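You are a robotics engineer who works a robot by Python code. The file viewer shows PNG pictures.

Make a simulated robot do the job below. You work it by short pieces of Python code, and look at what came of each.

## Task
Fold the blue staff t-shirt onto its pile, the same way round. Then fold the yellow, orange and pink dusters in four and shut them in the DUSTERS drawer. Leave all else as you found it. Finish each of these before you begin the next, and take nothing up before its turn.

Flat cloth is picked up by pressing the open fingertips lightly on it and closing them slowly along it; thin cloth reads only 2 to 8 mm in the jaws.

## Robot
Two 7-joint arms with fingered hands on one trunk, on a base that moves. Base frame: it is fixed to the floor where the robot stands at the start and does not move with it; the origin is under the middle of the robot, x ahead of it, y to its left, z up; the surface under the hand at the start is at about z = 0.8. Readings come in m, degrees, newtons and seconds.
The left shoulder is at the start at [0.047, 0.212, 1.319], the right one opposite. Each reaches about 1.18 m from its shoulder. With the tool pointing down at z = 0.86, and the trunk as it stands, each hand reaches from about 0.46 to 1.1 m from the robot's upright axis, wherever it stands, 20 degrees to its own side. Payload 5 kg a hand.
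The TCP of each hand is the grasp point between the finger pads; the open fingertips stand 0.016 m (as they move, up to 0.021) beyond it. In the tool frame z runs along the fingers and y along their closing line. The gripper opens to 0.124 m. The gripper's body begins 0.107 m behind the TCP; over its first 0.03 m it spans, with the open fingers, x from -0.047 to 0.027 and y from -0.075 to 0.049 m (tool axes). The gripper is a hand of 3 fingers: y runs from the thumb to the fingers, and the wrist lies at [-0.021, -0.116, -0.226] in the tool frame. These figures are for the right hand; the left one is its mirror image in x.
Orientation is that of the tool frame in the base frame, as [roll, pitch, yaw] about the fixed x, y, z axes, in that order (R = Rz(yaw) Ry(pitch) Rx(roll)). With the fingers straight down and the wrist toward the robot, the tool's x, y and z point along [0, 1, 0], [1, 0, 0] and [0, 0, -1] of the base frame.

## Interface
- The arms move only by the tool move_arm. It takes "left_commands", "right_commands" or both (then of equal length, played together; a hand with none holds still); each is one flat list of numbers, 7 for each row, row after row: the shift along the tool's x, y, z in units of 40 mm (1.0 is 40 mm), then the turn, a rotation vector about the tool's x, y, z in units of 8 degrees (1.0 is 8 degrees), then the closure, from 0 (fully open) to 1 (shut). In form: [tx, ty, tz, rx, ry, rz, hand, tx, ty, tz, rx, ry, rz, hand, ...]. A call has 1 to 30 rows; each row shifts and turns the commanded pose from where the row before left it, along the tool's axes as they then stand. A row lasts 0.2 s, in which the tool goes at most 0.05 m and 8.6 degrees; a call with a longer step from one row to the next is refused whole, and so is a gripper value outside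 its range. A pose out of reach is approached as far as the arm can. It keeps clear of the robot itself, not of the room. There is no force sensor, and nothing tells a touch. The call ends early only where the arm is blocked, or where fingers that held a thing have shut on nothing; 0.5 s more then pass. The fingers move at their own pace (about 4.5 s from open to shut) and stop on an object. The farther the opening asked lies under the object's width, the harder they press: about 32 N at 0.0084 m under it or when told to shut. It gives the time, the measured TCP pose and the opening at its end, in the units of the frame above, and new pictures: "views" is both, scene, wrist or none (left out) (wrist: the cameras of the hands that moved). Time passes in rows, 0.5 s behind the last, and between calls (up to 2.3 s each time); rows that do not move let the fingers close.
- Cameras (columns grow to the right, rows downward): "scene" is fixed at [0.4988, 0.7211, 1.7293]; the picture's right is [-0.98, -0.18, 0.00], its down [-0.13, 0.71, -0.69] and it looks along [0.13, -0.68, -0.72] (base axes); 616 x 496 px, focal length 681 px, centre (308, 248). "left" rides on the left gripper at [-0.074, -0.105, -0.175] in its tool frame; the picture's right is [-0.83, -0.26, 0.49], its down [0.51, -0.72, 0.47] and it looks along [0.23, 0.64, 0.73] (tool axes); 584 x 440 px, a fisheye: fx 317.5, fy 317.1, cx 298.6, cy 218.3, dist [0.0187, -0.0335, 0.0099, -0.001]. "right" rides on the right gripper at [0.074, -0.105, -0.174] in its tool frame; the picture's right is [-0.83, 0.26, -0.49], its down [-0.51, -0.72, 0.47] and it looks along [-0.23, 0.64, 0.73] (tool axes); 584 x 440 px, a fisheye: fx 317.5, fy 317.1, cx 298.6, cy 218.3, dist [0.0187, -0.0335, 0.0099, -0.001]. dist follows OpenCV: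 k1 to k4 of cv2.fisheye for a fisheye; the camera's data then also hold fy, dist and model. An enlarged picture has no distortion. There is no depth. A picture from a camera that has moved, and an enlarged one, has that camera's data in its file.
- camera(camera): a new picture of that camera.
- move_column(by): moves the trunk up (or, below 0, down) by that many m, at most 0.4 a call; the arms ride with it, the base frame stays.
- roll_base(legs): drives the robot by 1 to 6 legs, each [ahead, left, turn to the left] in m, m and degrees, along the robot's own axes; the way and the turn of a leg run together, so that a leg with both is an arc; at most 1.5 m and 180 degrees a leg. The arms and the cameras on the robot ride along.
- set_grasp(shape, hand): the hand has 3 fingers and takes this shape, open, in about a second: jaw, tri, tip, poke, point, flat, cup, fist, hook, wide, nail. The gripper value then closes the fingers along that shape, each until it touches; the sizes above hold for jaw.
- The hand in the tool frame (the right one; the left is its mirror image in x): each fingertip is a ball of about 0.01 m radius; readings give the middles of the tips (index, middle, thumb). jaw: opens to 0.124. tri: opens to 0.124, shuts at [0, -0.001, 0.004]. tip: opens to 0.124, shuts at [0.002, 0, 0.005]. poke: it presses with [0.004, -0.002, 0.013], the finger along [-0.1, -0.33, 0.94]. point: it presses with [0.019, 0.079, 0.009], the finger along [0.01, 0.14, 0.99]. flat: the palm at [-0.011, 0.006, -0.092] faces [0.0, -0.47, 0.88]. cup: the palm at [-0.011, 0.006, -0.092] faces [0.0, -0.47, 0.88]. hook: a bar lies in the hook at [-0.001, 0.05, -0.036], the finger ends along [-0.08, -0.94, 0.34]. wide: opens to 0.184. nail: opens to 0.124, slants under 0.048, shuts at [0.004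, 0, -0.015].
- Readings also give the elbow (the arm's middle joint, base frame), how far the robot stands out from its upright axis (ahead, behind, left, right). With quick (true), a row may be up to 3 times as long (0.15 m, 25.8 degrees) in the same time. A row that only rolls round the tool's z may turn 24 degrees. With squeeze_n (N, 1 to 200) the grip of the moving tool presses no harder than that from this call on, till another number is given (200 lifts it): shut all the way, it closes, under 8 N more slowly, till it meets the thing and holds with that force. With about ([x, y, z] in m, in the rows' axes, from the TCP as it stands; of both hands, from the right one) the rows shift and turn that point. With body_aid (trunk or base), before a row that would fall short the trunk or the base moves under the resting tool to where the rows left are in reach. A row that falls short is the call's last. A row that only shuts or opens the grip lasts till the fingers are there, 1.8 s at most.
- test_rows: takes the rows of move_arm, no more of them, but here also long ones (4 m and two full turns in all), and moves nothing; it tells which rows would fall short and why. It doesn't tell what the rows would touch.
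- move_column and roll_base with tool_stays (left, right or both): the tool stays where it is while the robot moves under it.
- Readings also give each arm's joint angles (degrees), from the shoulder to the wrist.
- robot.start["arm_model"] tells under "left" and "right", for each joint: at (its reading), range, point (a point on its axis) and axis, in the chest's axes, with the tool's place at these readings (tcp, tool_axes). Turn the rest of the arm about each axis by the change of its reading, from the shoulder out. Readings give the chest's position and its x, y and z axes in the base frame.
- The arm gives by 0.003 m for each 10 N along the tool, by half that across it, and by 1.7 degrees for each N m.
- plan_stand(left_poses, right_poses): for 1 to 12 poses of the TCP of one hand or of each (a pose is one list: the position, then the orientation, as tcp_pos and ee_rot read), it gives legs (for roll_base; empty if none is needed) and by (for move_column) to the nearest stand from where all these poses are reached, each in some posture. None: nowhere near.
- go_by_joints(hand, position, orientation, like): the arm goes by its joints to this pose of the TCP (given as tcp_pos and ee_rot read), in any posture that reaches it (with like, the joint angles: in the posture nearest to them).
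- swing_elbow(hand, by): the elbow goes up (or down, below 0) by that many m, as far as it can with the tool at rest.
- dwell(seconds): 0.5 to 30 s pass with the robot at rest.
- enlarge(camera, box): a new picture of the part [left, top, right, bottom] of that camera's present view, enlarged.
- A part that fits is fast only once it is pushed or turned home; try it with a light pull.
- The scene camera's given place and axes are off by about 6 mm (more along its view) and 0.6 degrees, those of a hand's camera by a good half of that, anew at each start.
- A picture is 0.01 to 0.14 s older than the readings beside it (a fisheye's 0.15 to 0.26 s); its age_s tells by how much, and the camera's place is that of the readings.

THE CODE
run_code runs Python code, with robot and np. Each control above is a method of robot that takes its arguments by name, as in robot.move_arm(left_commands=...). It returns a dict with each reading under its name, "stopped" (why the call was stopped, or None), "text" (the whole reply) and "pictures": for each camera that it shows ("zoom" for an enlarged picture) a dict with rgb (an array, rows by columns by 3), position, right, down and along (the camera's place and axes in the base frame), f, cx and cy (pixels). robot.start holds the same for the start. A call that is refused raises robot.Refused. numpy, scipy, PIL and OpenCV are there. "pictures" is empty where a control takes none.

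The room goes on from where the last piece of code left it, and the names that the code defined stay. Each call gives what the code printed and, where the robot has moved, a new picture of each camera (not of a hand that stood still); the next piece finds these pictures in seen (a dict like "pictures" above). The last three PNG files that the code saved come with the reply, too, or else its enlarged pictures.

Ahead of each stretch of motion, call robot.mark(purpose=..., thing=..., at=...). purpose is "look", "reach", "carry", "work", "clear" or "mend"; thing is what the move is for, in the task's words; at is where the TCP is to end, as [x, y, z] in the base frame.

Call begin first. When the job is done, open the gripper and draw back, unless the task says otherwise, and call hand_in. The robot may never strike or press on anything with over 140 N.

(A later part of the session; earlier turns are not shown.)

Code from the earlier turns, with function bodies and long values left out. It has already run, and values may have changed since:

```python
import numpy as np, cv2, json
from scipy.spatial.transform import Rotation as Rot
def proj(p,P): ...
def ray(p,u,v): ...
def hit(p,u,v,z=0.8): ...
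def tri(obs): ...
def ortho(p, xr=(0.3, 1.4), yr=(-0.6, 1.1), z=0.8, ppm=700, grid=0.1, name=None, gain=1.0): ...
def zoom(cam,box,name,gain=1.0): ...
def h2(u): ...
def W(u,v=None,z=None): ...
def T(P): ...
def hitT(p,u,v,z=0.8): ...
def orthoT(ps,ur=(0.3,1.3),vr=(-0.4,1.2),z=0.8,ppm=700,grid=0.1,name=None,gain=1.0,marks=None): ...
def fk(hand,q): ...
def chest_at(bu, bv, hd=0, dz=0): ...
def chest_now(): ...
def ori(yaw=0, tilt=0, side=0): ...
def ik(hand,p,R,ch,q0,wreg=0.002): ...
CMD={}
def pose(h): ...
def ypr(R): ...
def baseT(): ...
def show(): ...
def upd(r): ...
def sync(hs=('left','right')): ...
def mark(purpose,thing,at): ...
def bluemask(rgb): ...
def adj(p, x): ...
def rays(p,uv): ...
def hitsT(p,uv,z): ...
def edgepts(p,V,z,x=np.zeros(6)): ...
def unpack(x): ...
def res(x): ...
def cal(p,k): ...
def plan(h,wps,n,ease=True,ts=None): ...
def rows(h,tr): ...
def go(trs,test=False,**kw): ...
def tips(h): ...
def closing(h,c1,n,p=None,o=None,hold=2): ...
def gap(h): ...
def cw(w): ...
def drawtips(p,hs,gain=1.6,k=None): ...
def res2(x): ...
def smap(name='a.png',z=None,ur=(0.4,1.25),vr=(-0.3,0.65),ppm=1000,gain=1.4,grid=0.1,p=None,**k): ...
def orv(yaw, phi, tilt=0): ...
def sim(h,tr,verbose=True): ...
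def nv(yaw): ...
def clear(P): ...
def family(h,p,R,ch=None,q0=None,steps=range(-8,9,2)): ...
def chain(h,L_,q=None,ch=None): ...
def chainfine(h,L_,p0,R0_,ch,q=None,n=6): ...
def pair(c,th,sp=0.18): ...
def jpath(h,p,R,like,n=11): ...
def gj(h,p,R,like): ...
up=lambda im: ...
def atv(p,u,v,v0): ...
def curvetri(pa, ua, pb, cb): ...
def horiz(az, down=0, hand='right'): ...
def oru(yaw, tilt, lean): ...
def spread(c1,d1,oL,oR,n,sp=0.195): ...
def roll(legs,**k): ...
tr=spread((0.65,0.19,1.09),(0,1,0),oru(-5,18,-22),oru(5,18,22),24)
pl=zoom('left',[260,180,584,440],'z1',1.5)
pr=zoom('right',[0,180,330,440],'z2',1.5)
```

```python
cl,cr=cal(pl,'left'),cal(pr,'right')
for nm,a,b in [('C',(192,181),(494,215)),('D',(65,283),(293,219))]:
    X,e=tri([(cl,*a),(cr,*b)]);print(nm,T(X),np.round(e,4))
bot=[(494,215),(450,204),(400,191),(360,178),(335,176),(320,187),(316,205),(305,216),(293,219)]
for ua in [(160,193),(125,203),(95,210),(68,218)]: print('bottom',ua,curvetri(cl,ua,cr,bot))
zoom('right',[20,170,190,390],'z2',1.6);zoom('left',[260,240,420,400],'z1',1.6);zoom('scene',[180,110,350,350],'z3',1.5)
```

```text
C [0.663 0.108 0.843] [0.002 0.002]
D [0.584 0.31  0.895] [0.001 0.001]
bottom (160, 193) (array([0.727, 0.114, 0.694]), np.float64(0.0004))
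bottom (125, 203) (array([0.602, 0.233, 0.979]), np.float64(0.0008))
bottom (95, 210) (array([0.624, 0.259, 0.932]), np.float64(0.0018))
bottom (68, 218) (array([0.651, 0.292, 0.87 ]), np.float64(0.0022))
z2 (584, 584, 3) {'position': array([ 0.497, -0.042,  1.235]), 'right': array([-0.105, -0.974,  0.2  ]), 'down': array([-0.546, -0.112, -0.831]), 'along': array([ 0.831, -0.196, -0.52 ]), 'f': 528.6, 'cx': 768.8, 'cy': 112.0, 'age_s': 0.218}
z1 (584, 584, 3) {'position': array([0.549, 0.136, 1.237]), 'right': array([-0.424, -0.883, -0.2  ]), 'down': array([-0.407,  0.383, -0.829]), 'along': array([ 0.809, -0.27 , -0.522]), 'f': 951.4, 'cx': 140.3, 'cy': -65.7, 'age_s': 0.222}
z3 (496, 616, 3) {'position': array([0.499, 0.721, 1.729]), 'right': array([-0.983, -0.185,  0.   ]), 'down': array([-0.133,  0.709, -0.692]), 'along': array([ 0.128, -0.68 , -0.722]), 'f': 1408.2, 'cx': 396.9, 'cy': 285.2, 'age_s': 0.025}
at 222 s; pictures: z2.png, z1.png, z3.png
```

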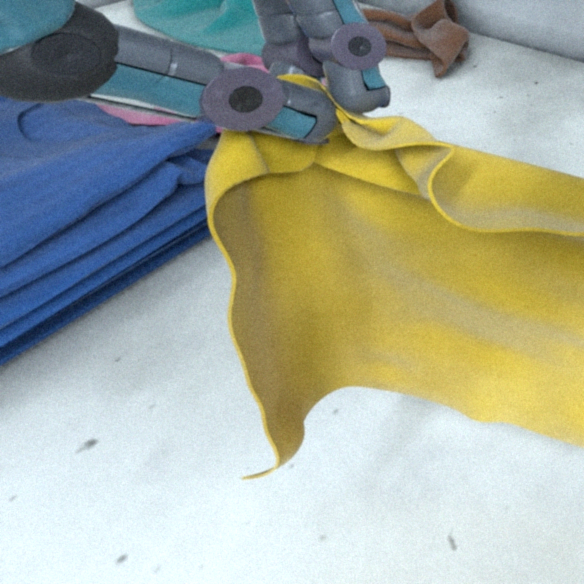

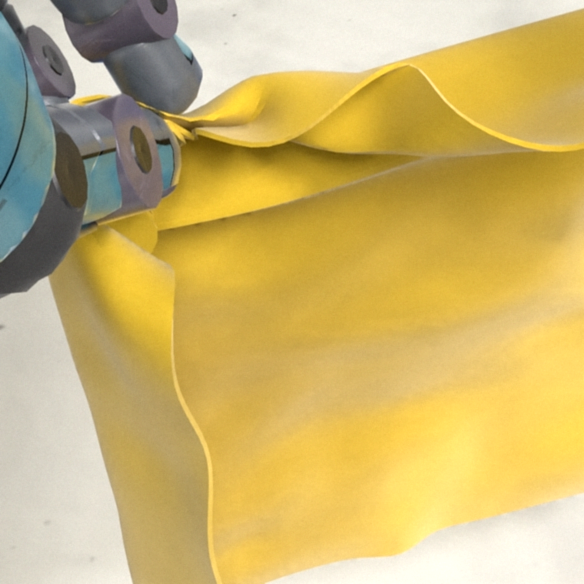

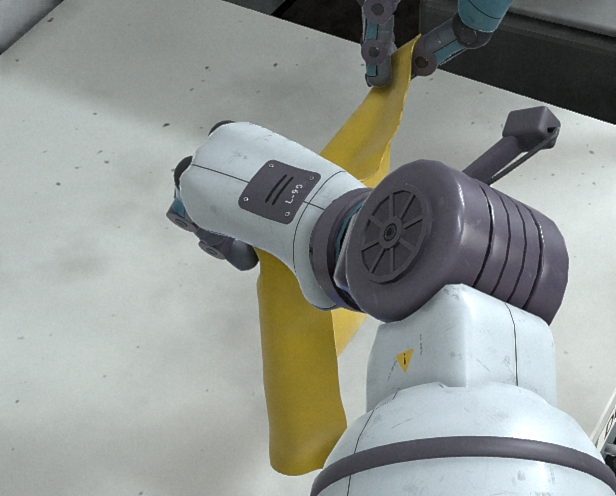

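```python
def horizL(az,down=0):
    z=np.array([np.cos(np.radians(az))*np.cos(np.radians(down)),np.sin(np.radians(az))*np.cos(np.radians(down)),-np.sin(np.radians(down))])
    y=np.array([-np.sin(np.radians(az)),np.cos(np.radians(az)),0]); x=np.cross(y,z); return np.array([x,y,z]).T
tr={'right':plan('right',[((0.69,0.14,1.19),oru(5,22,15),None),((0.70,0.15,1.25),oru(5,25,10),None),((0.70,0.15,1.25),None,None)],26,ts=[0.35,0.65,1]),
    'left':plan('left',[((0.69,0.28,1.12),oru(-10,20,-40),None),((0.69,0.295,1.125),oru(-12,20,-45),cw(0.03)),((0.62,0.36,1.05),horizL(-55,5),None)],26,ts=[0.35,0.6,1])}
r=go(tr,test=True)
```

```text
right ik worst 0.0002 end q [ 79.  30. -44. 124.  24. -94.  60.] elbow [ 0.422 -0.258  1.127] wrist [0.502 0.085 1.396] clear: table 0.277 side table 0.736 rack 0.079 max v 0.085
left ik worst 0.0002 end q [ 13.  38. -10. 127.  12. -25. 112.] elbow [0.009 0.664 0.935] wrist [0.395 0.479 1.048] clear: table 0.252 side table 0.135 rack 0.696 max v 0.766
right max step 0.014 1.0
left max step 0.014 5.5
every row is in reach
left fingertips at the last pose, as now bent (base frame): [[0.708, 0.173, 1.064], [0.699, 0.176, 1.035], [0.691, 0.172, 1.053]]
right fingertips at the last pose, as now bent (base frame): [[0.724, -0.038, 1.252], [0.719, -0.065, 1.248], [0.712, -0.049, 1.249]]
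at 222 s; pictures: scene
```

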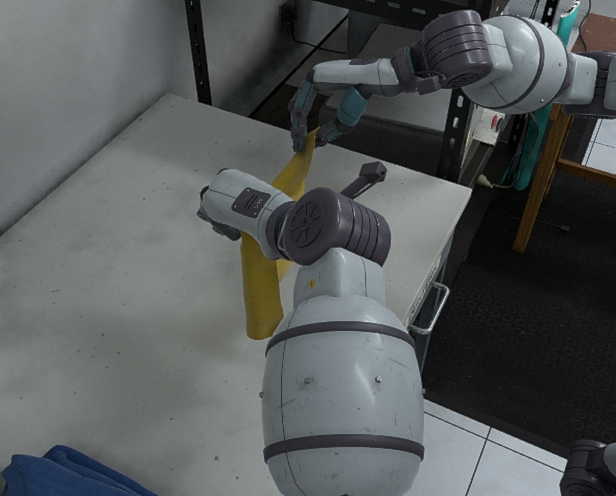

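```python
tr={'right':plan('right',[((0.64,0.20,1.17),oru(8,22,12),None),((0.63,0.24,1.225),oru(10,25,5),None),((0.63,0.24,1.225),None,None)],26,ts=[0.35,0.65,1]),
    'left':plan('left',[((0.64,0.35,1.10),oru(-10,20,-40),None),((0.63,0.375,1.105),oru(-12,20,-45),cw(0.03)),((0.56,0.42,1.02),horizL(-55,5),None)],26,ts=[0.35,0.6,1])}
r=go(tr,test=True)
```

```text
right ik worst 0.0002 end q [  80.   22.  -52.  129.   18. -102.   60.] elbow [ 0.446 -0.188  1.115] wrist [0.437 0.171 1.375] clear: table 0.263 side table 0.697 rack 0.108 max v 0.171
left ik worst 0.0002 end q [ -1.  44.  -1. 129.  13. -14. 115.] elbow [-0.075  0.701  0.98 ] wrist [0.335 0.539 1.018] clear: table 0.242 side table 0.18 rack 0.702 max v 0.825
right max step 0.015 1.4
left max step 0.013 5.5
every row is in reach
left fingertips at the last pose, as now bent (base frame): [[0.667, 0.247, 1.034], [0.658, 0.25, 1.005], [0.65, 0.246, 1.023]]
right fingertips at the last pose, as now bent (base frame): [[0.68, 0.068, 1.226], [0.678, 0.042, 1.224], [0.669, 0.057, 1.224]]
at 222 s; pictures: scene
```

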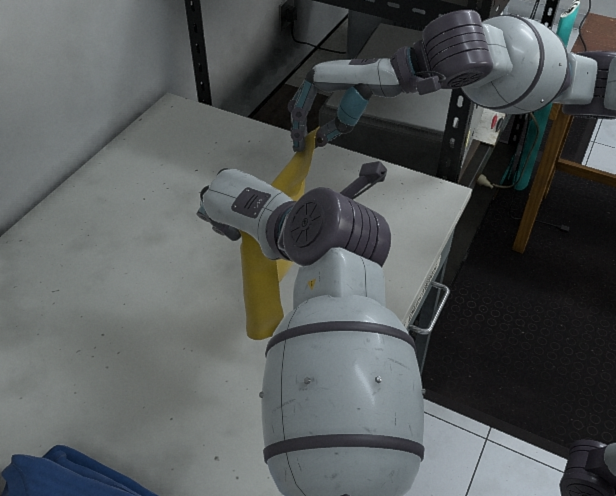

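```python
tr={'right':plan('right',[((0.635,0.21,1.17),oru(8,26,10),None),((0.625,0.25,1.225),oru(10,33,3),None),((0.625,0.25,1.225),None,None)],26,ts=[0.35,0.65,1]),
    'left':plan('left',[((0.635,0.36,1.10),oru(-10,20,-40),None),((0.625,0.385,1.105),oru(-12,20,-45),cw(0.03)),((0.56,0.43,1.03),horizL(-55,5),None)],26,ts=[0.35,0.6,1])}
sim('right',tr['right'])
mark('mend','yellow duster',[0.56,0.43,1.03])
r=go({h:t[:10] for h,t in tr.items()}); show()
o=sim('right',tr['right'][10:]); c=min(clear(P)[0] for P in o); print(c)
if c>0.105 and not r['stopped']:
    r=go({h:t[10:] for h,t in tr.items()}); show(); print(gap('right'))
```

```text
right ik worst 0.0002 end q [  78.   21.  -55.  131.    7. -100.   60.] elbow [ 0.441 -0.183  1.101] wrist [0.412 0.184 1.348] clear: table 0.257 side table 0.676 rack 0.115 max v 0.184
t 224.2 stopped None base [-0.017  0.159  2.   ] chest z 1.3243
left: T[0.6342, 0.3597, 1.1005] ori[  5.7  21.6 -43.1] w=0.0289 elbow[0.133 0.816 1.173] q=[52.2, 69.5, -42.6, 127.6, 34.5, -29.4, 81.9] dev(mm)[-0.6 -0.7  0.4] [-0.1 -0.1 -0.2]
right: T[0.6346, 0.2103, 1.1712] ori[ 3.  27.1 11.1] w=0.0 elbow[ 0.399 -0.23   1.064] q=[70.7, 26.8, -50.6, 131.7, 11.9, -94.4, 63.7] dev(mm)[-0.2 -0.4  0.5] [ 0.1 -0.  -0.1]
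right ik worst 0.0002 end q [  78.   21.  -55.  131.    7. -100.   60.] elbow [ 0.442 -0.184  1.103] wrist [0.412 0.184 1.348] clear: table 0.272 side table 0.676 rack 0.115 max v 0.184
0.11476575009711434
t 228.3 stopped None base [-0.017  0.159  2.   ] chest z 1.3244
left: T[0.5591, 0.4302, 1.0298] ori[ 35.2  -0.  -85. ] w=0.0312 elbow[-0.078  0.705  0.986] q=[-2.0, 44.3, 1.2, 129.1, 15.9, -14.4, 112.7] dev(mm)[-0.9  0.2 -0.2] [-0.   0.   0.2]
right: T[0.6242, 0.2502, 1.2254] ori[ 8.  33.4  3.6] w=0.0 elbow[ 0.442 -0.182  1.102] q=[78.2, 21.2, -55.3, 131.4, 7.3, -100.3, 59.9] dev(mm)[-0.8  0.2  0.4] [ 0.  0. -0.]
[0.015 0.018]
at 228 s; pictures: scene, right, left
```

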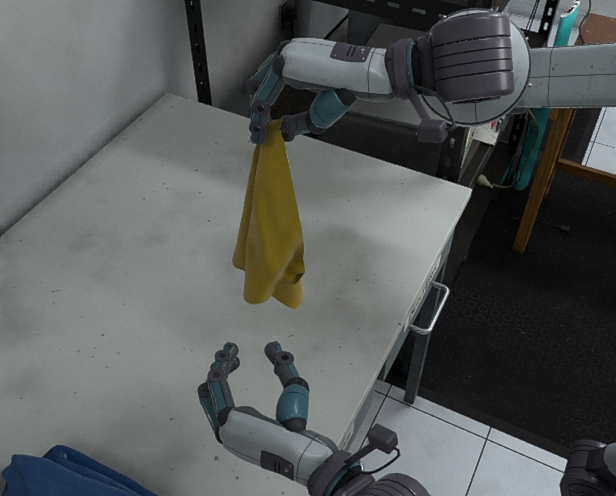

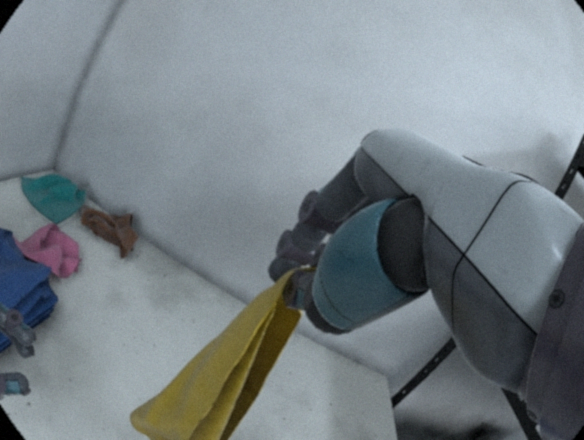

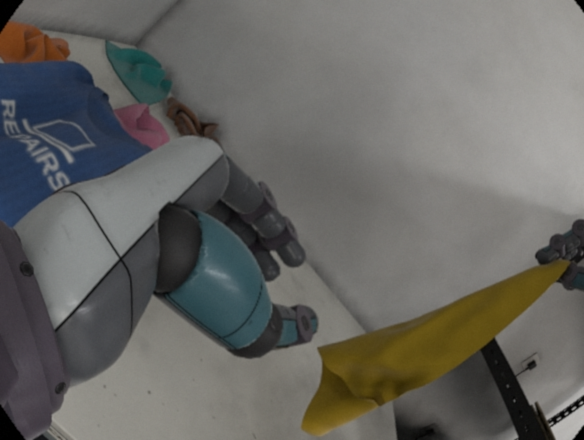

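```python
pl=zoom('left',[285,300,445,440],'z1',1.6);pr=zoom('right',[120,340,280,440],'z2',1.6);ps=zoom('scene',[215,205,335,320],'z3',1.6)
print(T(pl['position']),T(pr['position']))
```

```text
z1 (584, 584, 3) {'position': array([0.501, 0.382, 1.119]), 'right': array([-0.06 , -0.617,  0.785]), 'down': array([-0.541, -0.64 , -0.545]), 'along': array([ 0.839, -0.457, -0.295]), 'f': 879.6, 'cx': 45.6, 'cy': -231.7, 'age_s': 0.249}
z2 (584, 584, 3) {'position': array([0.494, 0.156, 1.315]), 'right': array([-0.142, -0.848,  0.511]), 'down': array([-0.389, -0.427, -0.816]), 'along': array([ 0.91 , -0.315, -0.269]), 'f': 803.4, 'cx': 633.3, 'cy': -263.8, 'age_s': 0.245}
z3 (496, 616, 3) {'position': array([0.499, 0.721, 1.729]), 'right': array([-0.983, -0.185,  0.   ]), 'down': array([-0.133,  0.709, -0.692]), 'along': array([ 0.128, -0.68 , -0.722]), 'f': 2938.8, 'cx': 450.3, 'cy': 185.5, 'age_s': 0.018}
[0.377 0.506 1.119] [0.432 0.286 1.315]
at 232 s; pictures: z1.png, z2.png, z3.png
```

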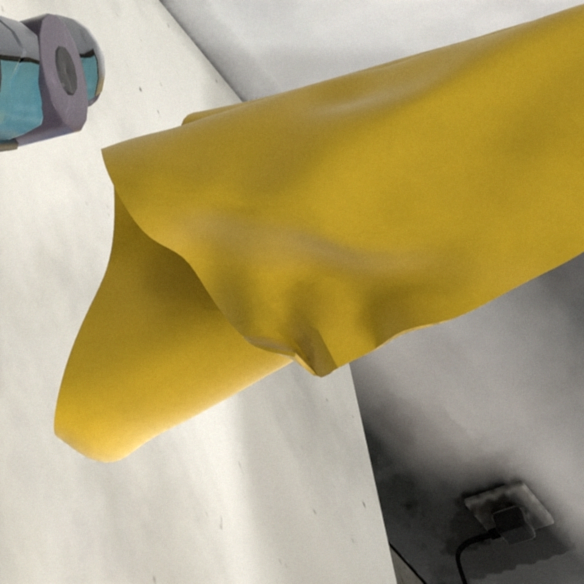

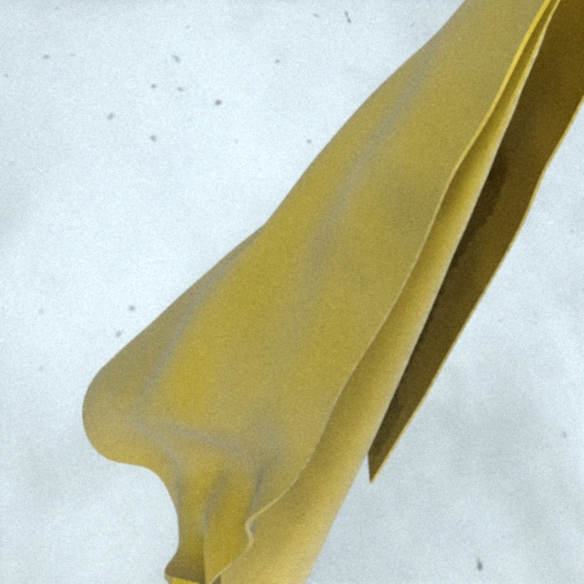

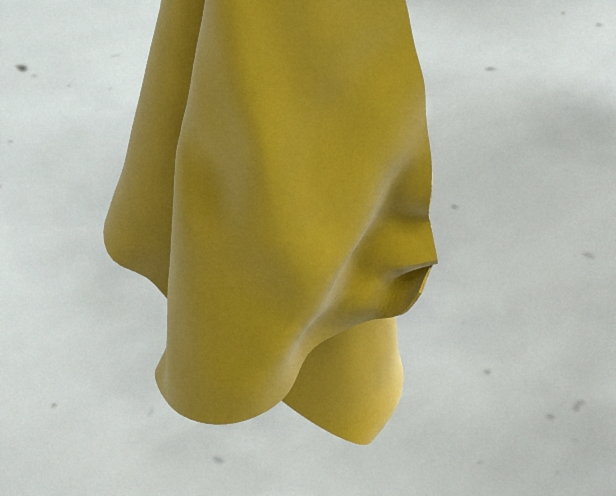

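```python
cl,cr,cs=cal(pl,'left'),cal(pr,'right'),cal(ps,'scene')
X,e=tri([(cl,333,368),(cs,437,263)]);print('tip',T(X),np.round(e,4))
X,e=tri([(cl,296,355),(cs,403,316)]);print('tip low',T(X),np.round(e,4))
low=[(333,368),(318,376),(296,356),(250,343),(215,305),(185,258),(140,230),(115,185),(103,150)]
for ub in [(375,320),(350,327),(325,340),(303,365),(290,395),(260,417),(220,425)]: print('lower',ub,curvetri(cs,ub,cl,low))
up=[(248,530),(252,515),(295,480),(330,415),(360,360),(410,275),(440,200),(465,150),(540,15)]
for ub in [(429,215),(432,160),(425,90),(410,20)]: print('side',ub,curvetri(cs,ub,cr,up))
X,e=tri([(cl,56,435),(cs,367,445)]);print('lowest',T(X),np.round(e,4))
print('middle lobe',curvetri(cl,(230,392),cs,[(396,318),(403,370),(398,405),(375,440)]))
```

```text
tip [0.57  0.258 1.015] [0.003 0.003]
tip low [0.569 0.275 1.01 ] [0.001 0.001]
lower (375, 320) (array([0.585, 0.267, 0.991]), np.float64(0.0))
lower (350, 327) (array([0.593, 0.27 , 0.985]), np.float64(0.0))
lower (325, 340) (array([0.599, 0.276, 0.982]), np.float64(0.0001))
lower (303, 365) (array([0.6  , 0.291, 0.984]), np.float64(0.0001))
lower (290, 395) (array([0.598, 0.303, 0.983]), np.float64(0.0001))
lower (260, 417) (array([0.605, 0.311, 0.977]), np.float64(0.0))
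lower (220, 425) (array([0.617, 0.317, 0.973]), np.float64(0.0))
side (429, 215) (array([0.574, 0.252, 1.033]), np.float64(0.0009))
side (432, 160) (array([0.572, 0.25 , 1.057]), np.float64(0.0))
side (425, 90) (array([0.575, 0.251, 1.088]), np.float64(0.0001))
side (410, 20) (array([0.579, 0.252, 1.117]), np.float64(0.0))
lowest [0.6   0.246 0.893] [0.001 0.001]
middle lobe (array([0.587, 0.248, 0.971]), np.float64(0.0001))
at 232 s; pictures: none, as the robot has not moved
```

```python
Rz=Rot.from_euler('z',-80,degrees=True).as_matrix()
Rr_=Rot.from_euler('y',-28,degrees=True).as_matrix()@Rz@ori(8,22); pR=np.array([0.72,0.25,1.225]); cA=pR+Rz@(np.array([0.574,0.255,1.015])-pose('right')[0]); print(cA,ypr(Rr_))
pre=cA+[0,0,0.01]-0.10*nv(-30)
tr={'right':plan('right',[(pR,Rr_,None)],18),'left':plan('left',[(pre,horizL(-30,0),None)],18)}
r=go(tr,test=True)
```

```text
[0.716 0.3   1.015] [-85.002  27.728  30.293]
right ik worst 0.0228 end q [  61.  -20.  -35.   92.  -75. -112.   76.] elbow [0.348 0.143 1.011] wrist [0.559 0.397 1.307] clear: table 0.204 side table 0.47 rack 0.135 max v 0.397
left ik worst 0.0002 end q [  8.  -0.  -3. 127. -17. -27. 105.] elbow [-0.036  0.366  0.842] wrist [0.376 0.363 1.003] clear: table 0.213 side table 0.085 rack 0.677 max v 0.698
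right max step 0.007 5.8
left max step 0.008 1.8
every row is in reach
left fingertips at the last pose, as now bent (base frame): [[0.723, 0.177, 1.033], [0.723, 0.177, 1.01], [0.685, 0.143, 1.025]]
right fingertips at the last pose, as now bent (base frame): [[0.772, 0.035, 1.231], [0.747, 0.032, 1.219], [0.76, 0.044, 1.224]]
at 232 s; pictures: scene
```

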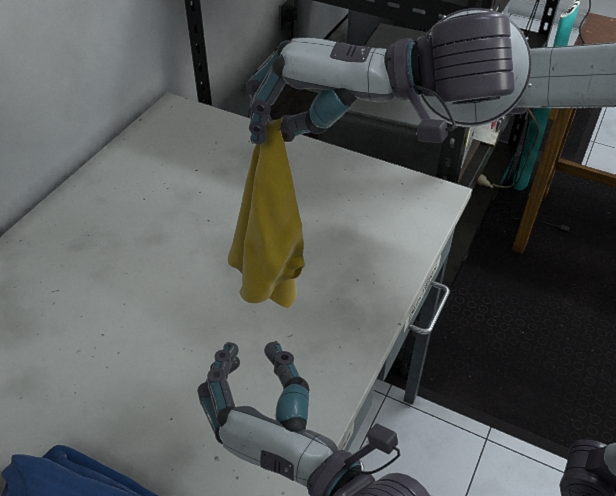

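```python
Rr_=Rot.from_euler('y',-32,degrees=True).as_matrix()@Rz@ori(8,14)
tr={'right':plan('right',[(pR,Rr_,None)],18),'left':plan('left',[(pre+[-0.01,0.02,0],horizL(-30,0),None)],18)}
r=go(tr,test=True)
if 'short' not in r['text']:
    mark('reach','yellow duster',pre)
    r=go(tr); show(); print(gap('right'))
```

```text
right ik worst 0.0192 end q [  61.  -20.  -34.   96.  -69. -112.   79.] elbow [0.346 0.143 1.009] wrist [0.548 0.379 1.324] clear: table 0.204 side table 0.475 rack 0.135 max v 0.379
left ik worst 0.0001 end q [  7.   2.  -1. 128. -15. -27. 105.] elbow [-0.047  0.385  0.843] wrist [0.366 0.383 1.003] clear: table 0.216 side table 0.087 rack 0.698 max v 0.699
right max step 0.007 5.8
left max step 0.006 1.8
every row is in reach
left fingertips at the last pose, as now bent (base frame): [[0.718, 0.199, 1.033], [0.718, 0.199, 1.01], [0.68, 0.165, 1.025]]
right fingertips at the last pose, as now bent (base frame): [[0.771, 0.035, 1.231], [0.748, 0.032, 1.218], [0.759, 0.044, 1.224]]
STOPPED stopped in row 1 (right hand): the arm was blocked; the commanded pose is now the measured one
t 233.0 stopped stopped in row 1 (right hand): the arm was blocked; the commanded pose is now the measured one base [-0.017  0.159  2.   ] chest z 1.3244
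left: T[0.5591, 0.4302, 1.0303] ori[ 35.2  -0.  -85. ] w=0.0312 elbow[-0.076  0.709  0.99 ] q=[-2.0, 45.0, 0.8, 129.1, 13.4, -14.3, 115.6] dev(mm)[-60.4  59.9   5.7] [  3.4   3.7 -24.8]
right: T[0.6235, 0.2508, 1.2247] ori[ 8.  33.4  3.6] w=0.0 elbow[ 0.461 -0.226  1.189] q=[90.1, 27.2, -67.1, 131.4, 14.2, -97.7, 73.2] dev(mm)[-96.5   0.8  -0.3] [-29.9   6.7  74.8]
t 233.0 stopped stopped in row 1 (right hand): the arm was blocked; the commanded pose is now the measured one base [-0.017  0.159  2.   ] chest z 1.3244
left: T[0.5591, 0.4302, 1.0303] ori[ 35.2  -0.  -85. ] w=0.0312 elbow[-0.076  0.709  0.99 ] q=[-2.0, 45.0, 0.8, 129.1, 13.4, -14.3, 115.6] dev(mm)[0. 0. 0.] [0. 0. 0.]
right: T[0.6235, 0.2508, 1.2247] ori[ 8.  33.4  3.6] w=0.0 elbow[ 0.461 -0.226  1.189] q=[90.1, 27.2, -67.1, 131.4, 14.2, -97.7, 73.2] dev(mm)[0. 0. 0.] [0. 0. 0.]
[0.015 0.018]
at 233 s; pictures: scene
```

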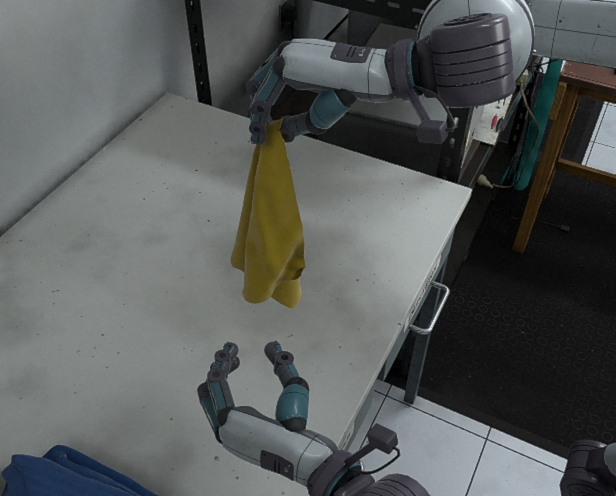

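```python
mark('mend','yellow duster',[0.555,0.25,1.225])
r=roll([[-0.075,0,0]]); show()
cp,cR=chest_now(); sh=cp+cR@np.array([0.02,-0.2117,0]); print('shoulder to rack',np.hypot(0.485-sh[0],-0.305-sh[1]))
Rz=Rot.from_euler('z',-75,degrees=True).as_matrix()
pR=np.array([0.66,0.25,1.225]); cA=pR+Rz@(np.array([0.574,0.255,1.015])-np.array([0.6242,0.2502,1.2254])); print(cA)
Rr_=Rot.from_euler('y',-32,degrees=True).as_matrix()@Rz@ori(8,14)
pre=cA+[0,0,0.01]-0.11*nv(-30)
tr={'right':plan('right',[(pR,Rr_,None)],18),'left':plan('left',[(pre,horizL(-28,0),None)],18)}
r=go(tr,test=True)
```

```text
t 235.5 stopped None base [-0.097  0.159  1.6  ] chest z 1.3245
left: T[0.4843, 0.4275, 1.0297] ori[ 35.2  -0.1 -84.9] w=0.0312 elbow[-0.153  0.707  0.99 ] q=[-2.0, 45.0, 0.8, 129.2, 13.4, -14.3, 115.6] dev(mm)[0. 0. 0.] [0. 0. 0.]
right: T[0.5491, 0.2488, 1.2239] ori[ 8.  33.5  3.7] w=0.0 elbow[ 0.385 -0.228  1.188] q=[90.0, 27.1, -67.2, 131.4, 13.9, -97.6, 73.2] dev(mm)[0. 0. 0.] [0. 0. 0.]
shoulder to rack 0.5833398075518709
[0.652 0.3   1.015]
right ik worst 0.0002 end q [ 137.   -1. -119.   92.   71. -112.  165.] elbow [0.389 0.003 1.524] wrist [0.487 0.395 1.342] clear: table 0.379 side table 0.572 rack 0.128 max v 0.395
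left ik worst 0.0002 end q [  8.  -1.  -3. 127. -21. -27. 107.] elbow [-0.11   0.358  0.842] wrist [0.303 0.358 1.003] clear: table 0.245 side table 0.086 rack 0.688 max v 0.699
right max step 0.008 5.4
left max step 0.007 1.9
every row is in reach
left fingertips at the last pose, as now bent (base frame): [[0.652, 0.202, 1.033], [0.653, 0.202, 1.01], [0.616, 0.167, 1.025]]
right fingertips at the last pose, as now bent (base frame): [[0.714, 0.053, 1.231], [0.691, 0.048, 1.219], [0.702, 0.061, 1.224]]
at 236 s; pictures: scene, right, left
```

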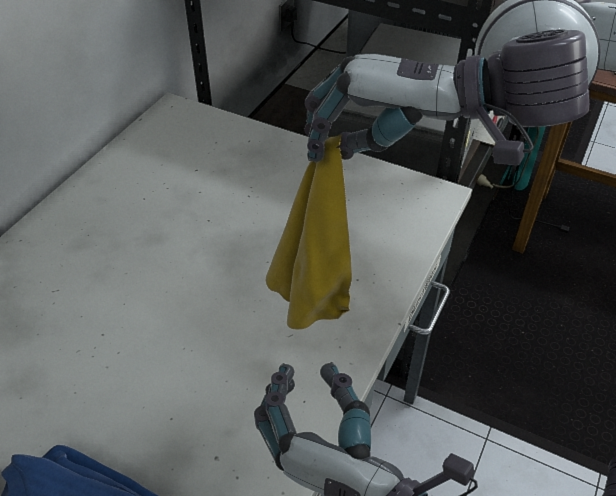

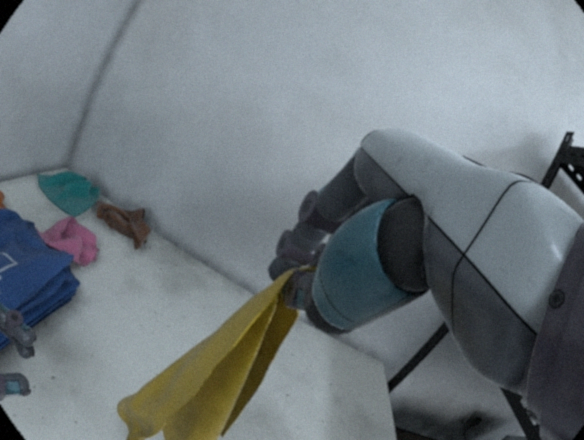

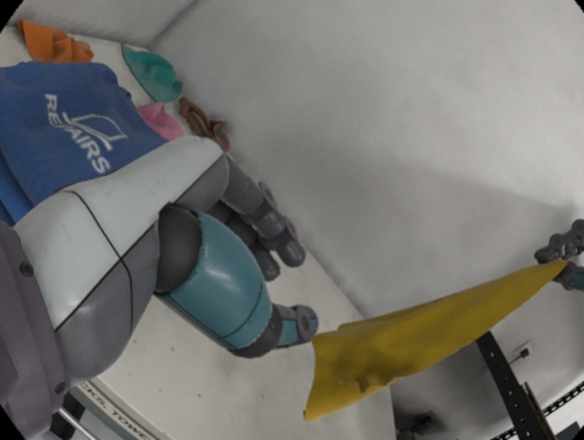

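```python
for rot,pv,lean,tl in [(-35,0.36,22,18),(-40,0.33,25,16),(-45,0.30,28,16),(-45,0.30,38,16)]:
    Rz=Rot.from_euler('z',rot,degrees=True).as_matrix()
    pR=np.array([0.66,pv,1.215]); cA=pR+Rz@(np.array([0.574,0.255,1.015])-np.array([0.6242,0.2502,1.2254]))
    Rr_=Rot.from_euler('y',-lean,degrees=True).as_matrix()@Rz@ori(8,tl); az=52+rot-15
    print(rot,cA,az); sim('right',plan('right',[(pR,Rr_,None)],12)); sim('left',plan('left',[(cA-0.1*nv(az),horizL(az,0),None),(cA+0.02*nv(az),None,None)],12))
```

```text
-35 [0.622 0.393 1.005] 2
right ik worst 0.0001 end q [  77.   -7.  -58.   95.  -31. -112.   69.] elbow [0.367 0.05  1.087] wrist [0.436 0.423 1.317] clear: table 0.295 side table 0.523 rack 0.129 max v 0.423
left ik worst 0.0001 end q [ 20. -19.   1. 110. -80. -35. 145.] elbow [-0.004  0.215  0.867] wrist [0.42  0.27  0.983] clear: table 0.184 side table 0.096 rack 0.579 max v 0.669
-40 [0.625 0.366 1.005] -3
right ik worst 0.0001 end q [  73.   -8.  -53.   97.  -37. -112.   68.] elbow [0.351 0.052 1.061] wrist [0.438 0.404 1.316] clear: table 0.274 side table 0.521 rack 0.129 max v 0.404
left ik worst 0.0001 end q [ 19. -20.  -0. 110. -76. -32. 141.] elbow [-0.011  0.21   0.868] wrist [0.413 0.261 0.983] clear: table 0.185 side table 0.095 rack 0.571 max v 0.67
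-45 [0.628 0.339 1.005] -8
right ik worst 0.0002 end q [  71.   -7.  -51.   99.  -43. -112.   69.] elbow [0.34  0.046 1.043] wrist [0.44  0.387 1.307] clear: table 0.261 side table 0.519 rack 0.129 max v 0.387
left ik worst 0.0001 end q [ 18. -20.  -1. 111. -71. -28. 136.] elbow [-0.017  0.207  0.868] wrist [0.408 0.253 0.983] clear: table 0.186 side table 0.095 rack 0.563 max v 0.671
-45 [0.628 0.339 1.005] -8
right ik worst 0.0001 end q [  74.   -2.  -60.  101.  -43. -112.   80.] elbow [0.358 0.004 1.057] wrist [0.427 0.387 1.267] clear: table 0.27 side table 0.502 rack 0.128 max v 0.387
left ik worst 0.0001 end q [ 18. -20.  -1. 111. -71. -28. 136.] elbow [-0.017  0.207  0.868] wrist [0.408 0.253 0.983] clear: table 0.186 side table 0.095 rack 0.563 max v 0.671
at 236 s; pictures: none, as the robot has not moved
```

```python
for rot,pu,pv,lean,tl in [(-70,0.70,0.22,40,10),(-70,0.70,0.22,50,10),(-70,0.70,0.22,60,10),(-70,0.72,0.18,45,5)]:
    Rz=Rot.from_euler('z',rot,degrees=True).as_matrix()
    pR=np.array([pu,pv,1.215]); cA=pR+Rz@(np.array([0.574,0.255,1.015])-np.array([0.6242,0.2502,1.2254]))
    Rr_=Rot.from_euler('y',-lean,degrees=True).as_matrix()@Rz@ori(8,tl); az=52+rot-20
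    print(rot,lean,cA,az); sim('right',plan('right',[(pR,Rr_,None)],12)); sim('left',plan('left',[(cA-0.1*nv(az),horizL(az,0),None),(cA+0.02*nv(az),None,None)],12))
    print([ (k,q.round(0).tolist(),P[3].round(2).tolist()) for k,q,P in family('right',pR,Rr_,q0=[60,0,-40,100,-40,-100,70]) if k%4==0][:6])
```

```text
-70 40 [0.687 0.269 1.005] -38
right ik worst 0.0001 end q [  67.   -9.  -40.   96.  -53. -112.   85.] elbow [0.321 0.06  1.024] wrist [0.501 0.345 1.311] clear: table 0.246 side table 0.527 rack 0.128 max v 0.345
left ik worst 0.0 end q [ 26.  -1.  -9. 106. -17. -24. 106.] elbow [0.036 0.361 0.847] wrist [0.454 0.304 0.983] clear: table 0.17 side table 0.084 rack 0.61 max v 0.688
[(0, [66.0, -10.0, -39.0, 96.0, -55.0, -111.0, 84.0], [0.32, 0.07, 1.02]), (4, [59.0, -20.0, -29.0, 96.0, -67.0, -100.0, 78.0], [0.26, 0.14, 1.0])]
-70 50 [0.687 0.269 1.005] -38
right ik worst 0.0002 end q [  68.   -3.  -48.   97.  -51. -112.   97.] elbow [0.334 0.013 1.025] wrist [0.487 0.345 1.275] clear: table 0.249 side table 0.521 rack 0.128 max v 0.345
left ik worst 0.0 end q [ 26.  -1.  -9. 106. -17. -24. 106.] elbow [0.036 0.361 0.847] wrist [0.454 0.304 0.983] clear: table 0.17 side table 0.084 rack 0.61 max v 0.688
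[(0, [63.0, -8.0, -42.0, 97.0, -59.0, -106.0, 92.0], [0.3, 0.05, 1.0]), (4, [56.0, -18.0, -32.0, 97.0, -71.0, -94.0, 86.0], [0.25, 0.12, 0.98])]
-70 60 [0.687 0.269 1.005] -38
right ik worst 0.0 end q [  70.    2.  -56.   98.  -51. -112.  108.] elbow [ 0.345 -0.024  1.034] wrist [0.48  0.345 1.237] clear: table 0.252 side table 0.496 rack 0.128 max v 0.345
left ik worst 0.0 end q [ 26.  -1.  -9. 106. -17. -24. 106.] elbow [0.036 0.361 0.847] wrist [0.454 0.304 0.983] clear: table 0.17 side table 0.084 rack 0.61 max v 0.688
[(-4, [70.0, 1.0, -55.0, 98.0, -52.0, -112.0, 108.0], [0.34, -0.02, 1.03]), (0, [61.0, -6.0, -44.0, 98.0, -64.0, -101.0, 101.0], [0.29, 0.04, 0.98]), (4, [53.0, -16.0, -34.0, 98.0, -75.0, -88.0, 96.0], [0.23, 0.11, 0.96])]
-70 45 [0.707 0.229 1.005] -38
right ik worst 0.0001 end q [  70.    0.  -43.  100.  -41. -112.   92.] elbow [ 0.344 -0.017  1.034] wrist [0.51  0.289 1.309] clear: table 0.253 side table 0.573 rack 0.127 max v 0.289
left ik worst 0.0 end q [ 28.  -6. -10. 102. -21. -23. 106.] elbow [0.054 0.321 0.853] wrist [0.474 0.264 0.983] clear: table 0.167 side table 0.086 rack 0.569 max v 0.687
[(0, [64.0, -7.0, -35.0, 100.0, -50.0, -105.0, 86.0], [0.31, 0.03, 1.01]), (4, [58.0, -17.0, -25.0, 100.0, -62.0, -94.0, 78.0], [0.26, 0.11, 0.99])]
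at 236 s; pictures: none, as the robot has not moved
```

```python
mark('mend','yellow duster',[0.70,0.23,1.215])
r=upd(robot.swing_elbow(hand='right',by=-0.16)); sync(); show()
Rz=Rot.from_euler('z',-70,degrees=True).as_matrix()
pR=np.array([0.70,0.23,1.215]); cA=pR+Rz@(np.array([0.574,0.255,1.015])-np.array([0.6242,0.2502,1.2254]))
Rr_=Rot.from_euler('y',-42,degrees=True).as_matrix()@Rz@ori(8,10)
pre=cA+[0,0,0.01]-0.13*nv(-45)
tr={'right':plan('right',[(pR,Rr_,None)],22),'left':plan('left',[(pre,horizL(-45,0),None)],22)}
r=go(tr,test=True)
if 'short' not in r['text']:
    mark('reach','yellow duster',pre)
    r=go(tr); show(); print(gap('right'))
```

```text
t 238.2 stopped None base [-0.097  0.159  1.6  ] chest z 1.3251
left: T[0.4827, 0.4277, 1.0305] ori[ 35.2  -0.  -85. ] w=0.0312 elbow[-0.153  0.707  0.99 ] q=[-2.0, 45.0, 0.8, 129.1, 13.4, -14.2, 115.6] dev(mm)[0. 0. 0.] [0. 0. 0.]
right: T[0.5467, 0.2495, 1.2251] ori[ 7.9 33.5  3.7] w=0.0 elbow[ 0.332 -0.123  1.027] q=[67.6, 12.9, -45.4, 131.4, -0.7, -100.9, 46.2] dev(mm)[0. 0. 0.] [0. 0. 0.]
right ik worst 0.0001 end q [  67.   -9.  -42.   95.  -53. -112.   88.] elbow [0.323 0.056 1.028] wrist [0.497 0.355 1.304] clear: table 0.242 side table 0.523 rack 0.241 max v 0.355
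left ik worst 0.0002 end q [ 14.  23.  -7. 119.   1. -21. 111.] elbow [-0.06   0.552  0.874] wrist [0.354 0.448 0.993] clear: table 0.211 side table 0.079 rack 0.765 max v 0.704
right max step 0.009 4.2
left max step 0.007 0.6
every row is in reach
left fingertips at the last pose, as now bent (base frame): [[0.699, 0.2, 1.022], [0.699, 0.2, 0.999], [0.654, 0.177, 1.014]]
right fingertips at the last pose, as now bent (base frame): [[0.749, 0.023, 1.222], [0.728, 0.015, 1.207], [0.737, 0.029, 1.213]]
t 243.6 stopped None base [-0.097  0.159  1.6  ] chest z 1.3243
left: T[0.5957, 0.3706, 1.014] ori[ 44.8  -0.1 -90. ] w=0.0312 elbow[-0.06   0.551  0.873] q=[14.5, 22.6, -6.8, 119.1, 2.2, -21.3, 109.9] dev(mm)[ 0.3 -0.2 -0.6] [-0.1  0.1 -0.2]
right: T[0.7007, 0.2299, 1.215] ori[-75.4  26.2  41.3] w=0.0 elbow[0.34  0.035 1.042] q=[70.2, -5.9, -45.7, 94.7, -47.9, -115.2, 91.0] dev(mm)[ 0.7 -0.1  0. ] [-0.1 -0.2  0. ]
[0.015 0.017]
at 244 s; pictures: scene, right, left
```

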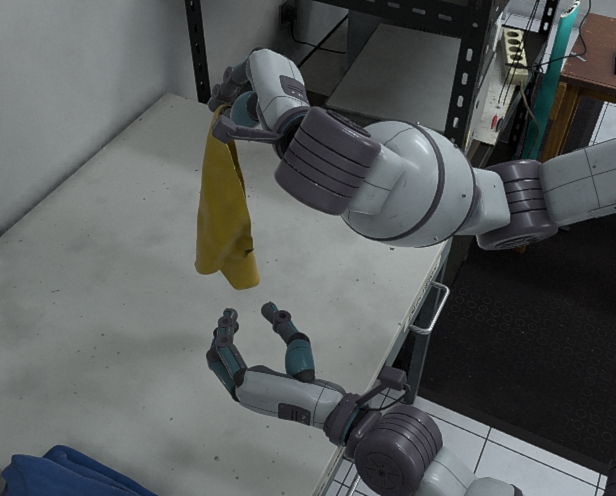

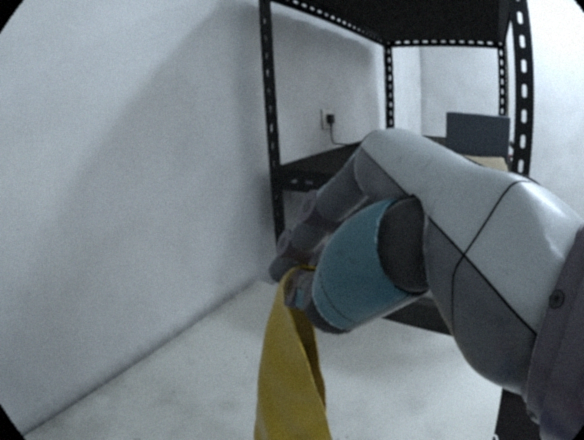

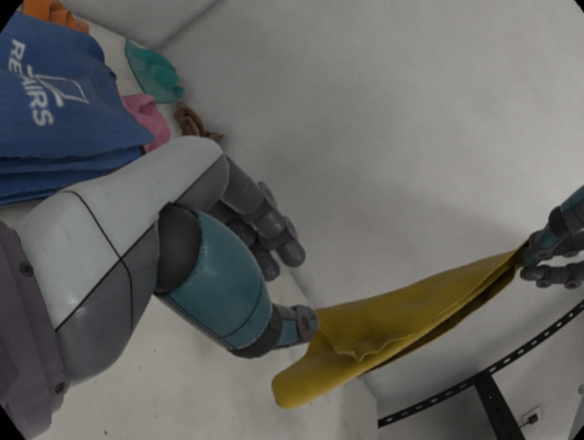

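```python
pl=zoom('left',[290,290,420,400],'z1',1.6);pr=zoom('right',[240,380,350,440],'z2',1.6);ps=zoom('scene',[180,195,285,300],'z3',1.6)
print(T(pl['position']),T(pr['position']))
```

```text
z1 (584, 584, 3) {'position': array([0.498, 0.294, 1.088]), 'right': array([ 0.011, -0.556,  0.831]), 'down': array([-0.405, -0.762, -0.504]), 'along': array([ 0.914, -0.331, -0.234]), 'f': 1201.5, 'cx': 36.3, 'cy': -256.5, 'age_s': 0.244}
z2 (584, 584, 3) {'position': array([0.682, 0.202, 1.329]), 'right': array([-0.955, -0.293, -0.042]), 'down': array([-0.064,  0.344, -0.937]), 'along': array([ 0.289, -0.892, -0.347]), 'f': 1387.6, 'cx': 311.6, 'cy': -685.2, 'age_s': 0.24}
z3 (496, 616, 3) {'position': array([0.499, 0.721, 1.729]), 'right': array([-0.983, -0.185,  0.   ]), 'down': array([-0.133,  0.709, -0.692]), 'along': array([ 0.128, -0.68 , -0.722]), 'f': 3218.7, 'cx': 664.6, 'cy': 250.4, 'age_s': 0.013}
[0.398 0.42  1.088] [0.6   0.382 1.329]
at 247 s; pictures: z1.png, z2.png, z3.png
```

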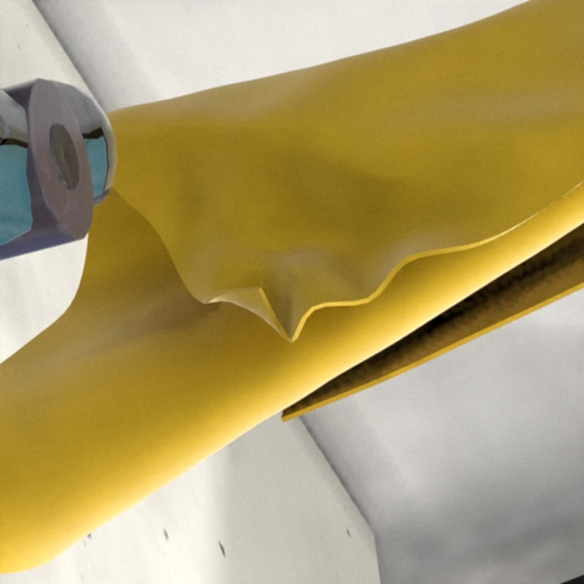

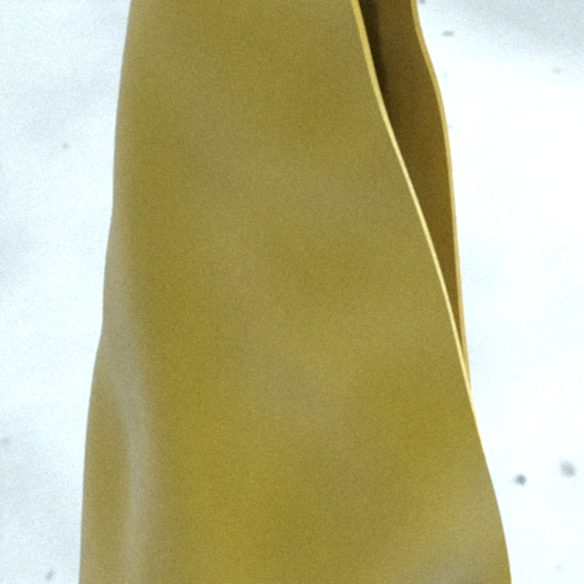

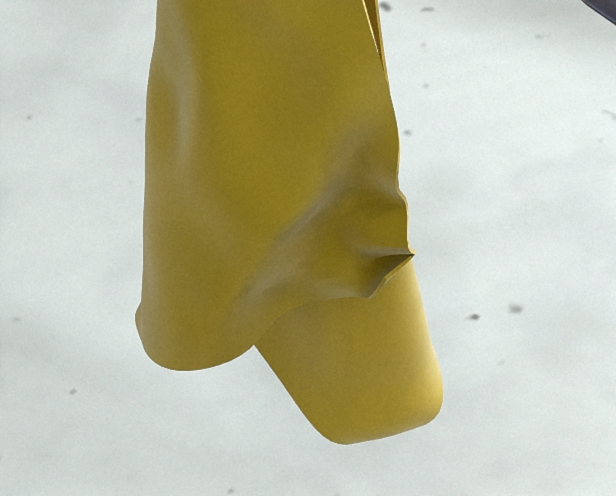

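```python
import inspect
show()
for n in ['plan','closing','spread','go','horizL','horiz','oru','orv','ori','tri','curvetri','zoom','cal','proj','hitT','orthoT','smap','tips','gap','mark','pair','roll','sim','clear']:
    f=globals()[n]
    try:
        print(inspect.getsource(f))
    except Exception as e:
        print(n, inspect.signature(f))
```

```text
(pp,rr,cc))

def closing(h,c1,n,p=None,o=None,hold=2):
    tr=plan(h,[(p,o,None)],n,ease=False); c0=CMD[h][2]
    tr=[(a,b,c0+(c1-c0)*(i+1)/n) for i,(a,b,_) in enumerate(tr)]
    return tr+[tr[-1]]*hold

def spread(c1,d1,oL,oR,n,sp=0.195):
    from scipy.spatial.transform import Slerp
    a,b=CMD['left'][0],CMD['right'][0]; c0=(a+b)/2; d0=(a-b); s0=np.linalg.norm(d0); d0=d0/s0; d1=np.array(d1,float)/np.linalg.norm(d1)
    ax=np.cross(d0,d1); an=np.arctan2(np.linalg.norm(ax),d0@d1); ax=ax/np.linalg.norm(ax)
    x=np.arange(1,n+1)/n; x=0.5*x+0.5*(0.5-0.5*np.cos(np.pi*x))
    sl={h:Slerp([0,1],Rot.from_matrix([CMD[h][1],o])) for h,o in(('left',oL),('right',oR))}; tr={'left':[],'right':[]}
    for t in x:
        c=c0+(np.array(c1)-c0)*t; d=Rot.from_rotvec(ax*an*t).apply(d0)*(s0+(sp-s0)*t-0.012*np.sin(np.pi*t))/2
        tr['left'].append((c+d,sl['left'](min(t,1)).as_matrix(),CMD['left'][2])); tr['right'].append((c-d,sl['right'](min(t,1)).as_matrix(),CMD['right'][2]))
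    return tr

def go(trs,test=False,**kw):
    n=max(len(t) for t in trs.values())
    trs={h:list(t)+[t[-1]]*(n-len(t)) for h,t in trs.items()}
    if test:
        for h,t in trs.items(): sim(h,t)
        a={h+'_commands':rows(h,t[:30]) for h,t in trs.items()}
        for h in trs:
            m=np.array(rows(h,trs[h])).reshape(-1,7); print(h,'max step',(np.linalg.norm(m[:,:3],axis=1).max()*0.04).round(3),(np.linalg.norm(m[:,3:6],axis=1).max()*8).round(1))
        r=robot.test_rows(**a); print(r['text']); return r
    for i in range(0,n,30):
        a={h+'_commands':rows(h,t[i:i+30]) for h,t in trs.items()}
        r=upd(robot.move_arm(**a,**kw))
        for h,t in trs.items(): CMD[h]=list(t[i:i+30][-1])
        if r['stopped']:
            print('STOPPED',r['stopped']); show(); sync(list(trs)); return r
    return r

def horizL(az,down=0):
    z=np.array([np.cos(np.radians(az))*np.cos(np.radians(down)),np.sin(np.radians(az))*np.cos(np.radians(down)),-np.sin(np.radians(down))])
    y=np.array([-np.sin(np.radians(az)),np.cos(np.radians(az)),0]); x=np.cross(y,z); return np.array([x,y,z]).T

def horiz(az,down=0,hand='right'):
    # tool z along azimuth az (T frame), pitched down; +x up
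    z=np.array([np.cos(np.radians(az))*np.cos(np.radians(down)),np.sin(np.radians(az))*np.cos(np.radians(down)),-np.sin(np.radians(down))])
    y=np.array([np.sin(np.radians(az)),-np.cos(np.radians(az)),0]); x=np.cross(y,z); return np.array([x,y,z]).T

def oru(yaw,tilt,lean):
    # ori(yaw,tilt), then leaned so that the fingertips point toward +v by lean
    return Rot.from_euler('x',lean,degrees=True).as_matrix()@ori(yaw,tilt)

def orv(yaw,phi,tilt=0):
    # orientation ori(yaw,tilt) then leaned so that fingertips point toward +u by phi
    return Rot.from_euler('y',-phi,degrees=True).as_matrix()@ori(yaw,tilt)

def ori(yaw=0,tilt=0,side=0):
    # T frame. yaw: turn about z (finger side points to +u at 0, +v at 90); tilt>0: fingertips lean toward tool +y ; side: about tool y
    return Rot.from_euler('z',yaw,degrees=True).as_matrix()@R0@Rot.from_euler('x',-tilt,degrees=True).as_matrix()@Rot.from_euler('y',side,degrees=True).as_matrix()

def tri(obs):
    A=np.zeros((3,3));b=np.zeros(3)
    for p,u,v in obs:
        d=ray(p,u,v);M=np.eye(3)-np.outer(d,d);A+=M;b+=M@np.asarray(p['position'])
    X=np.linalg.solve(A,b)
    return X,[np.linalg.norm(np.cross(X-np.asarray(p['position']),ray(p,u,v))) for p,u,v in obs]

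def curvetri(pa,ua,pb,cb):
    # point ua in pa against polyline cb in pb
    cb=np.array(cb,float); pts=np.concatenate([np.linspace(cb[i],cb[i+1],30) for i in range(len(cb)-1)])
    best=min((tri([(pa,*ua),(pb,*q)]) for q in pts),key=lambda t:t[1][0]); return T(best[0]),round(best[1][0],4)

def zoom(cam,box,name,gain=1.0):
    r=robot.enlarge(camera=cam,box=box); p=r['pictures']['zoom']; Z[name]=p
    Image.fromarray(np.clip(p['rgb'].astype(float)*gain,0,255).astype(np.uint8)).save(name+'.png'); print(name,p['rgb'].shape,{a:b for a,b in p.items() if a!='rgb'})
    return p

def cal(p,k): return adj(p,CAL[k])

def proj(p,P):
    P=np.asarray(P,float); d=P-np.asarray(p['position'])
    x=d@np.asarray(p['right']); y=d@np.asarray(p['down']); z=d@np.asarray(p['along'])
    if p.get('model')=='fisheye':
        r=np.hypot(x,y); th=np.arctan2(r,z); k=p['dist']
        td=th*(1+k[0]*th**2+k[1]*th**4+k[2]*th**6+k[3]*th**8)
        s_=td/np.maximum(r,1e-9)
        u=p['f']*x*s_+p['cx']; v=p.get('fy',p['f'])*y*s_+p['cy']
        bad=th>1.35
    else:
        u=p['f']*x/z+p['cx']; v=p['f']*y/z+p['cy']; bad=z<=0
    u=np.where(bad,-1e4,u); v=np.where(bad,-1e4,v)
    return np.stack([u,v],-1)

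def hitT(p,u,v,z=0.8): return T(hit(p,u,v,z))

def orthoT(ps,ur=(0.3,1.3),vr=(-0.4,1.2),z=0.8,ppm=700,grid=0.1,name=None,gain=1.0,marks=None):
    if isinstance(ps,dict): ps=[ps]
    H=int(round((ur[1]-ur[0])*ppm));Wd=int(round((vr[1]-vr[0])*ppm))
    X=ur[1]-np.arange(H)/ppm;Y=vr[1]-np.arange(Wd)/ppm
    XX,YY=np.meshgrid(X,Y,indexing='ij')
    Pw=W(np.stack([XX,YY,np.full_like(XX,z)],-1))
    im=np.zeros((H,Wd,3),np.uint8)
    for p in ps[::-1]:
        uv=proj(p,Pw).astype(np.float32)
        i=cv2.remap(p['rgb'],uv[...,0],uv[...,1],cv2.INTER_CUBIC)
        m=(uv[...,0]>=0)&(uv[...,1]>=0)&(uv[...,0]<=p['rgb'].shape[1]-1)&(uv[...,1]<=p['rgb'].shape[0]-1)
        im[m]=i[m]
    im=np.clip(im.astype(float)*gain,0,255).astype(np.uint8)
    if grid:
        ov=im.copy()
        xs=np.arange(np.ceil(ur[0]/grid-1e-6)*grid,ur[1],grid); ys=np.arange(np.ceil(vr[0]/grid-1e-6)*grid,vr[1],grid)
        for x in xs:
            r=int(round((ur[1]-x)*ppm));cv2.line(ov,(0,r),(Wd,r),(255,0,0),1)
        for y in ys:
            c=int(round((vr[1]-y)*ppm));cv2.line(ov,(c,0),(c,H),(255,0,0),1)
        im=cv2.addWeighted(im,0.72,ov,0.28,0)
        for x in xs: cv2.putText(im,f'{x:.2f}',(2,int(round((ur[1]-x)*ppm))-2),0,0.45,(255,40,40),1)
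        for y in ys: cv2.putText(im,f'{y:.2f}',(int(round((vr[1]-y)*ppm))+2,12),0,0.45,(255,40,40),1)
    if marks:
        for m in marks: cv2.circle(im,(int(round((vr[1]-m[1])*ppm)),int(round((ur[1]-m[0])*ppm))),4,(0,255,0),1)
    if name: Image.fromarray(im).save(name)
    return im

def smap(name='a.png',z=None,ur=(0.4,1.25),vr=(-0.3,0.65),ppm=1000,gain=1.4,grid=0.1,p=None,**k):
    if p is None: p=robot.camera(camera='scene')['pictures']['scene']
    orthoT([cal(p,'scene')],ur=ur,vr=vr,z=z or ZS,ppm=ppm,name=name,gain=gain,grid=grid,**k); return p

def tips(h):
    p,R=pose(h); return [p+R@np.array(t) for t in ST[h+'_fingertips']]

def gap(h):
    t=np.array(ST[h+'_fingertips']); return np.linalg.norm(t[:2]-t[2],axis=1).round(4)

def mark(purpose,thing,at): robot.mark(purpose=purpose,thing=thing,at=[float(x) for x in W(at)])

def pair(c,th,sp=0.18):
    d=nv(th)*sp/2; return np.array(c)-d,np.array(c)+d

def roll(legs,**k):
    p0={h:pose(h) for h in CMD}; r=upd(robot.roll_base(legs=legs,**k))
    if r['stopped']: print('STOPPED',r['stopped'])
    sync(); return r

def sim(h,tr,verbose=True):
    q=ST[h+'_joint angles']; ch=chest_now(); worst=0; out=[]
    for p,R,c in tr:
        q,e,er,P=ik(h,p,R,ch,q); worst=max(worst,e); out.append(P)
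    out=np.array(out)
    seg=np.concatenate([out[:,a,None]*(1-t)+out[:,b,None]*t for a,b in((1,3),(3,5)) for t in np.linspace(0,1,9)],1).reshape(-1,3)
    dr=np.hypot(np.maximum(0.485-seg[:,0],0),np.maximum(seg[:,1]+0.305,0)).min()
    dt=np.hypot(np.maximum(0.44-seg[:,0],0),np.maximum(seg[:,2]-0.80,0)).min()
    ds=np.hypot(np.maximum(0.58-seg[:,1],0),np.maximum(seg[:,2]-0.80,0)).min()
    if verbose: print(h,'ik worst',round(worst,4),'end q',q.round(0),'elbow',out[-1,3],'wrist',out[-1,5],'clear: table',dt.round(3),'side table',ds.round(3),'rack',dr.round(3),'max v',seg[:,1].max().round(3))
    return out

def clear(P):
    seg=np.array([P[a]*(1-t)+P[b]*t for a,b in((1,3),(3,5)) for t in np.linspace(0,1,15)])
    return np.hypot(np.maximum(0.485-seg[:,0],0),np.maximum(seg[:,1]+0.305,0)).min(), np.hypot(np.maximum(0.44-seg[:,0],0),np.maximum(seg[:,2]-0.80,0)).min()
at 247 s; pictures: none, as the robot has not moved
```

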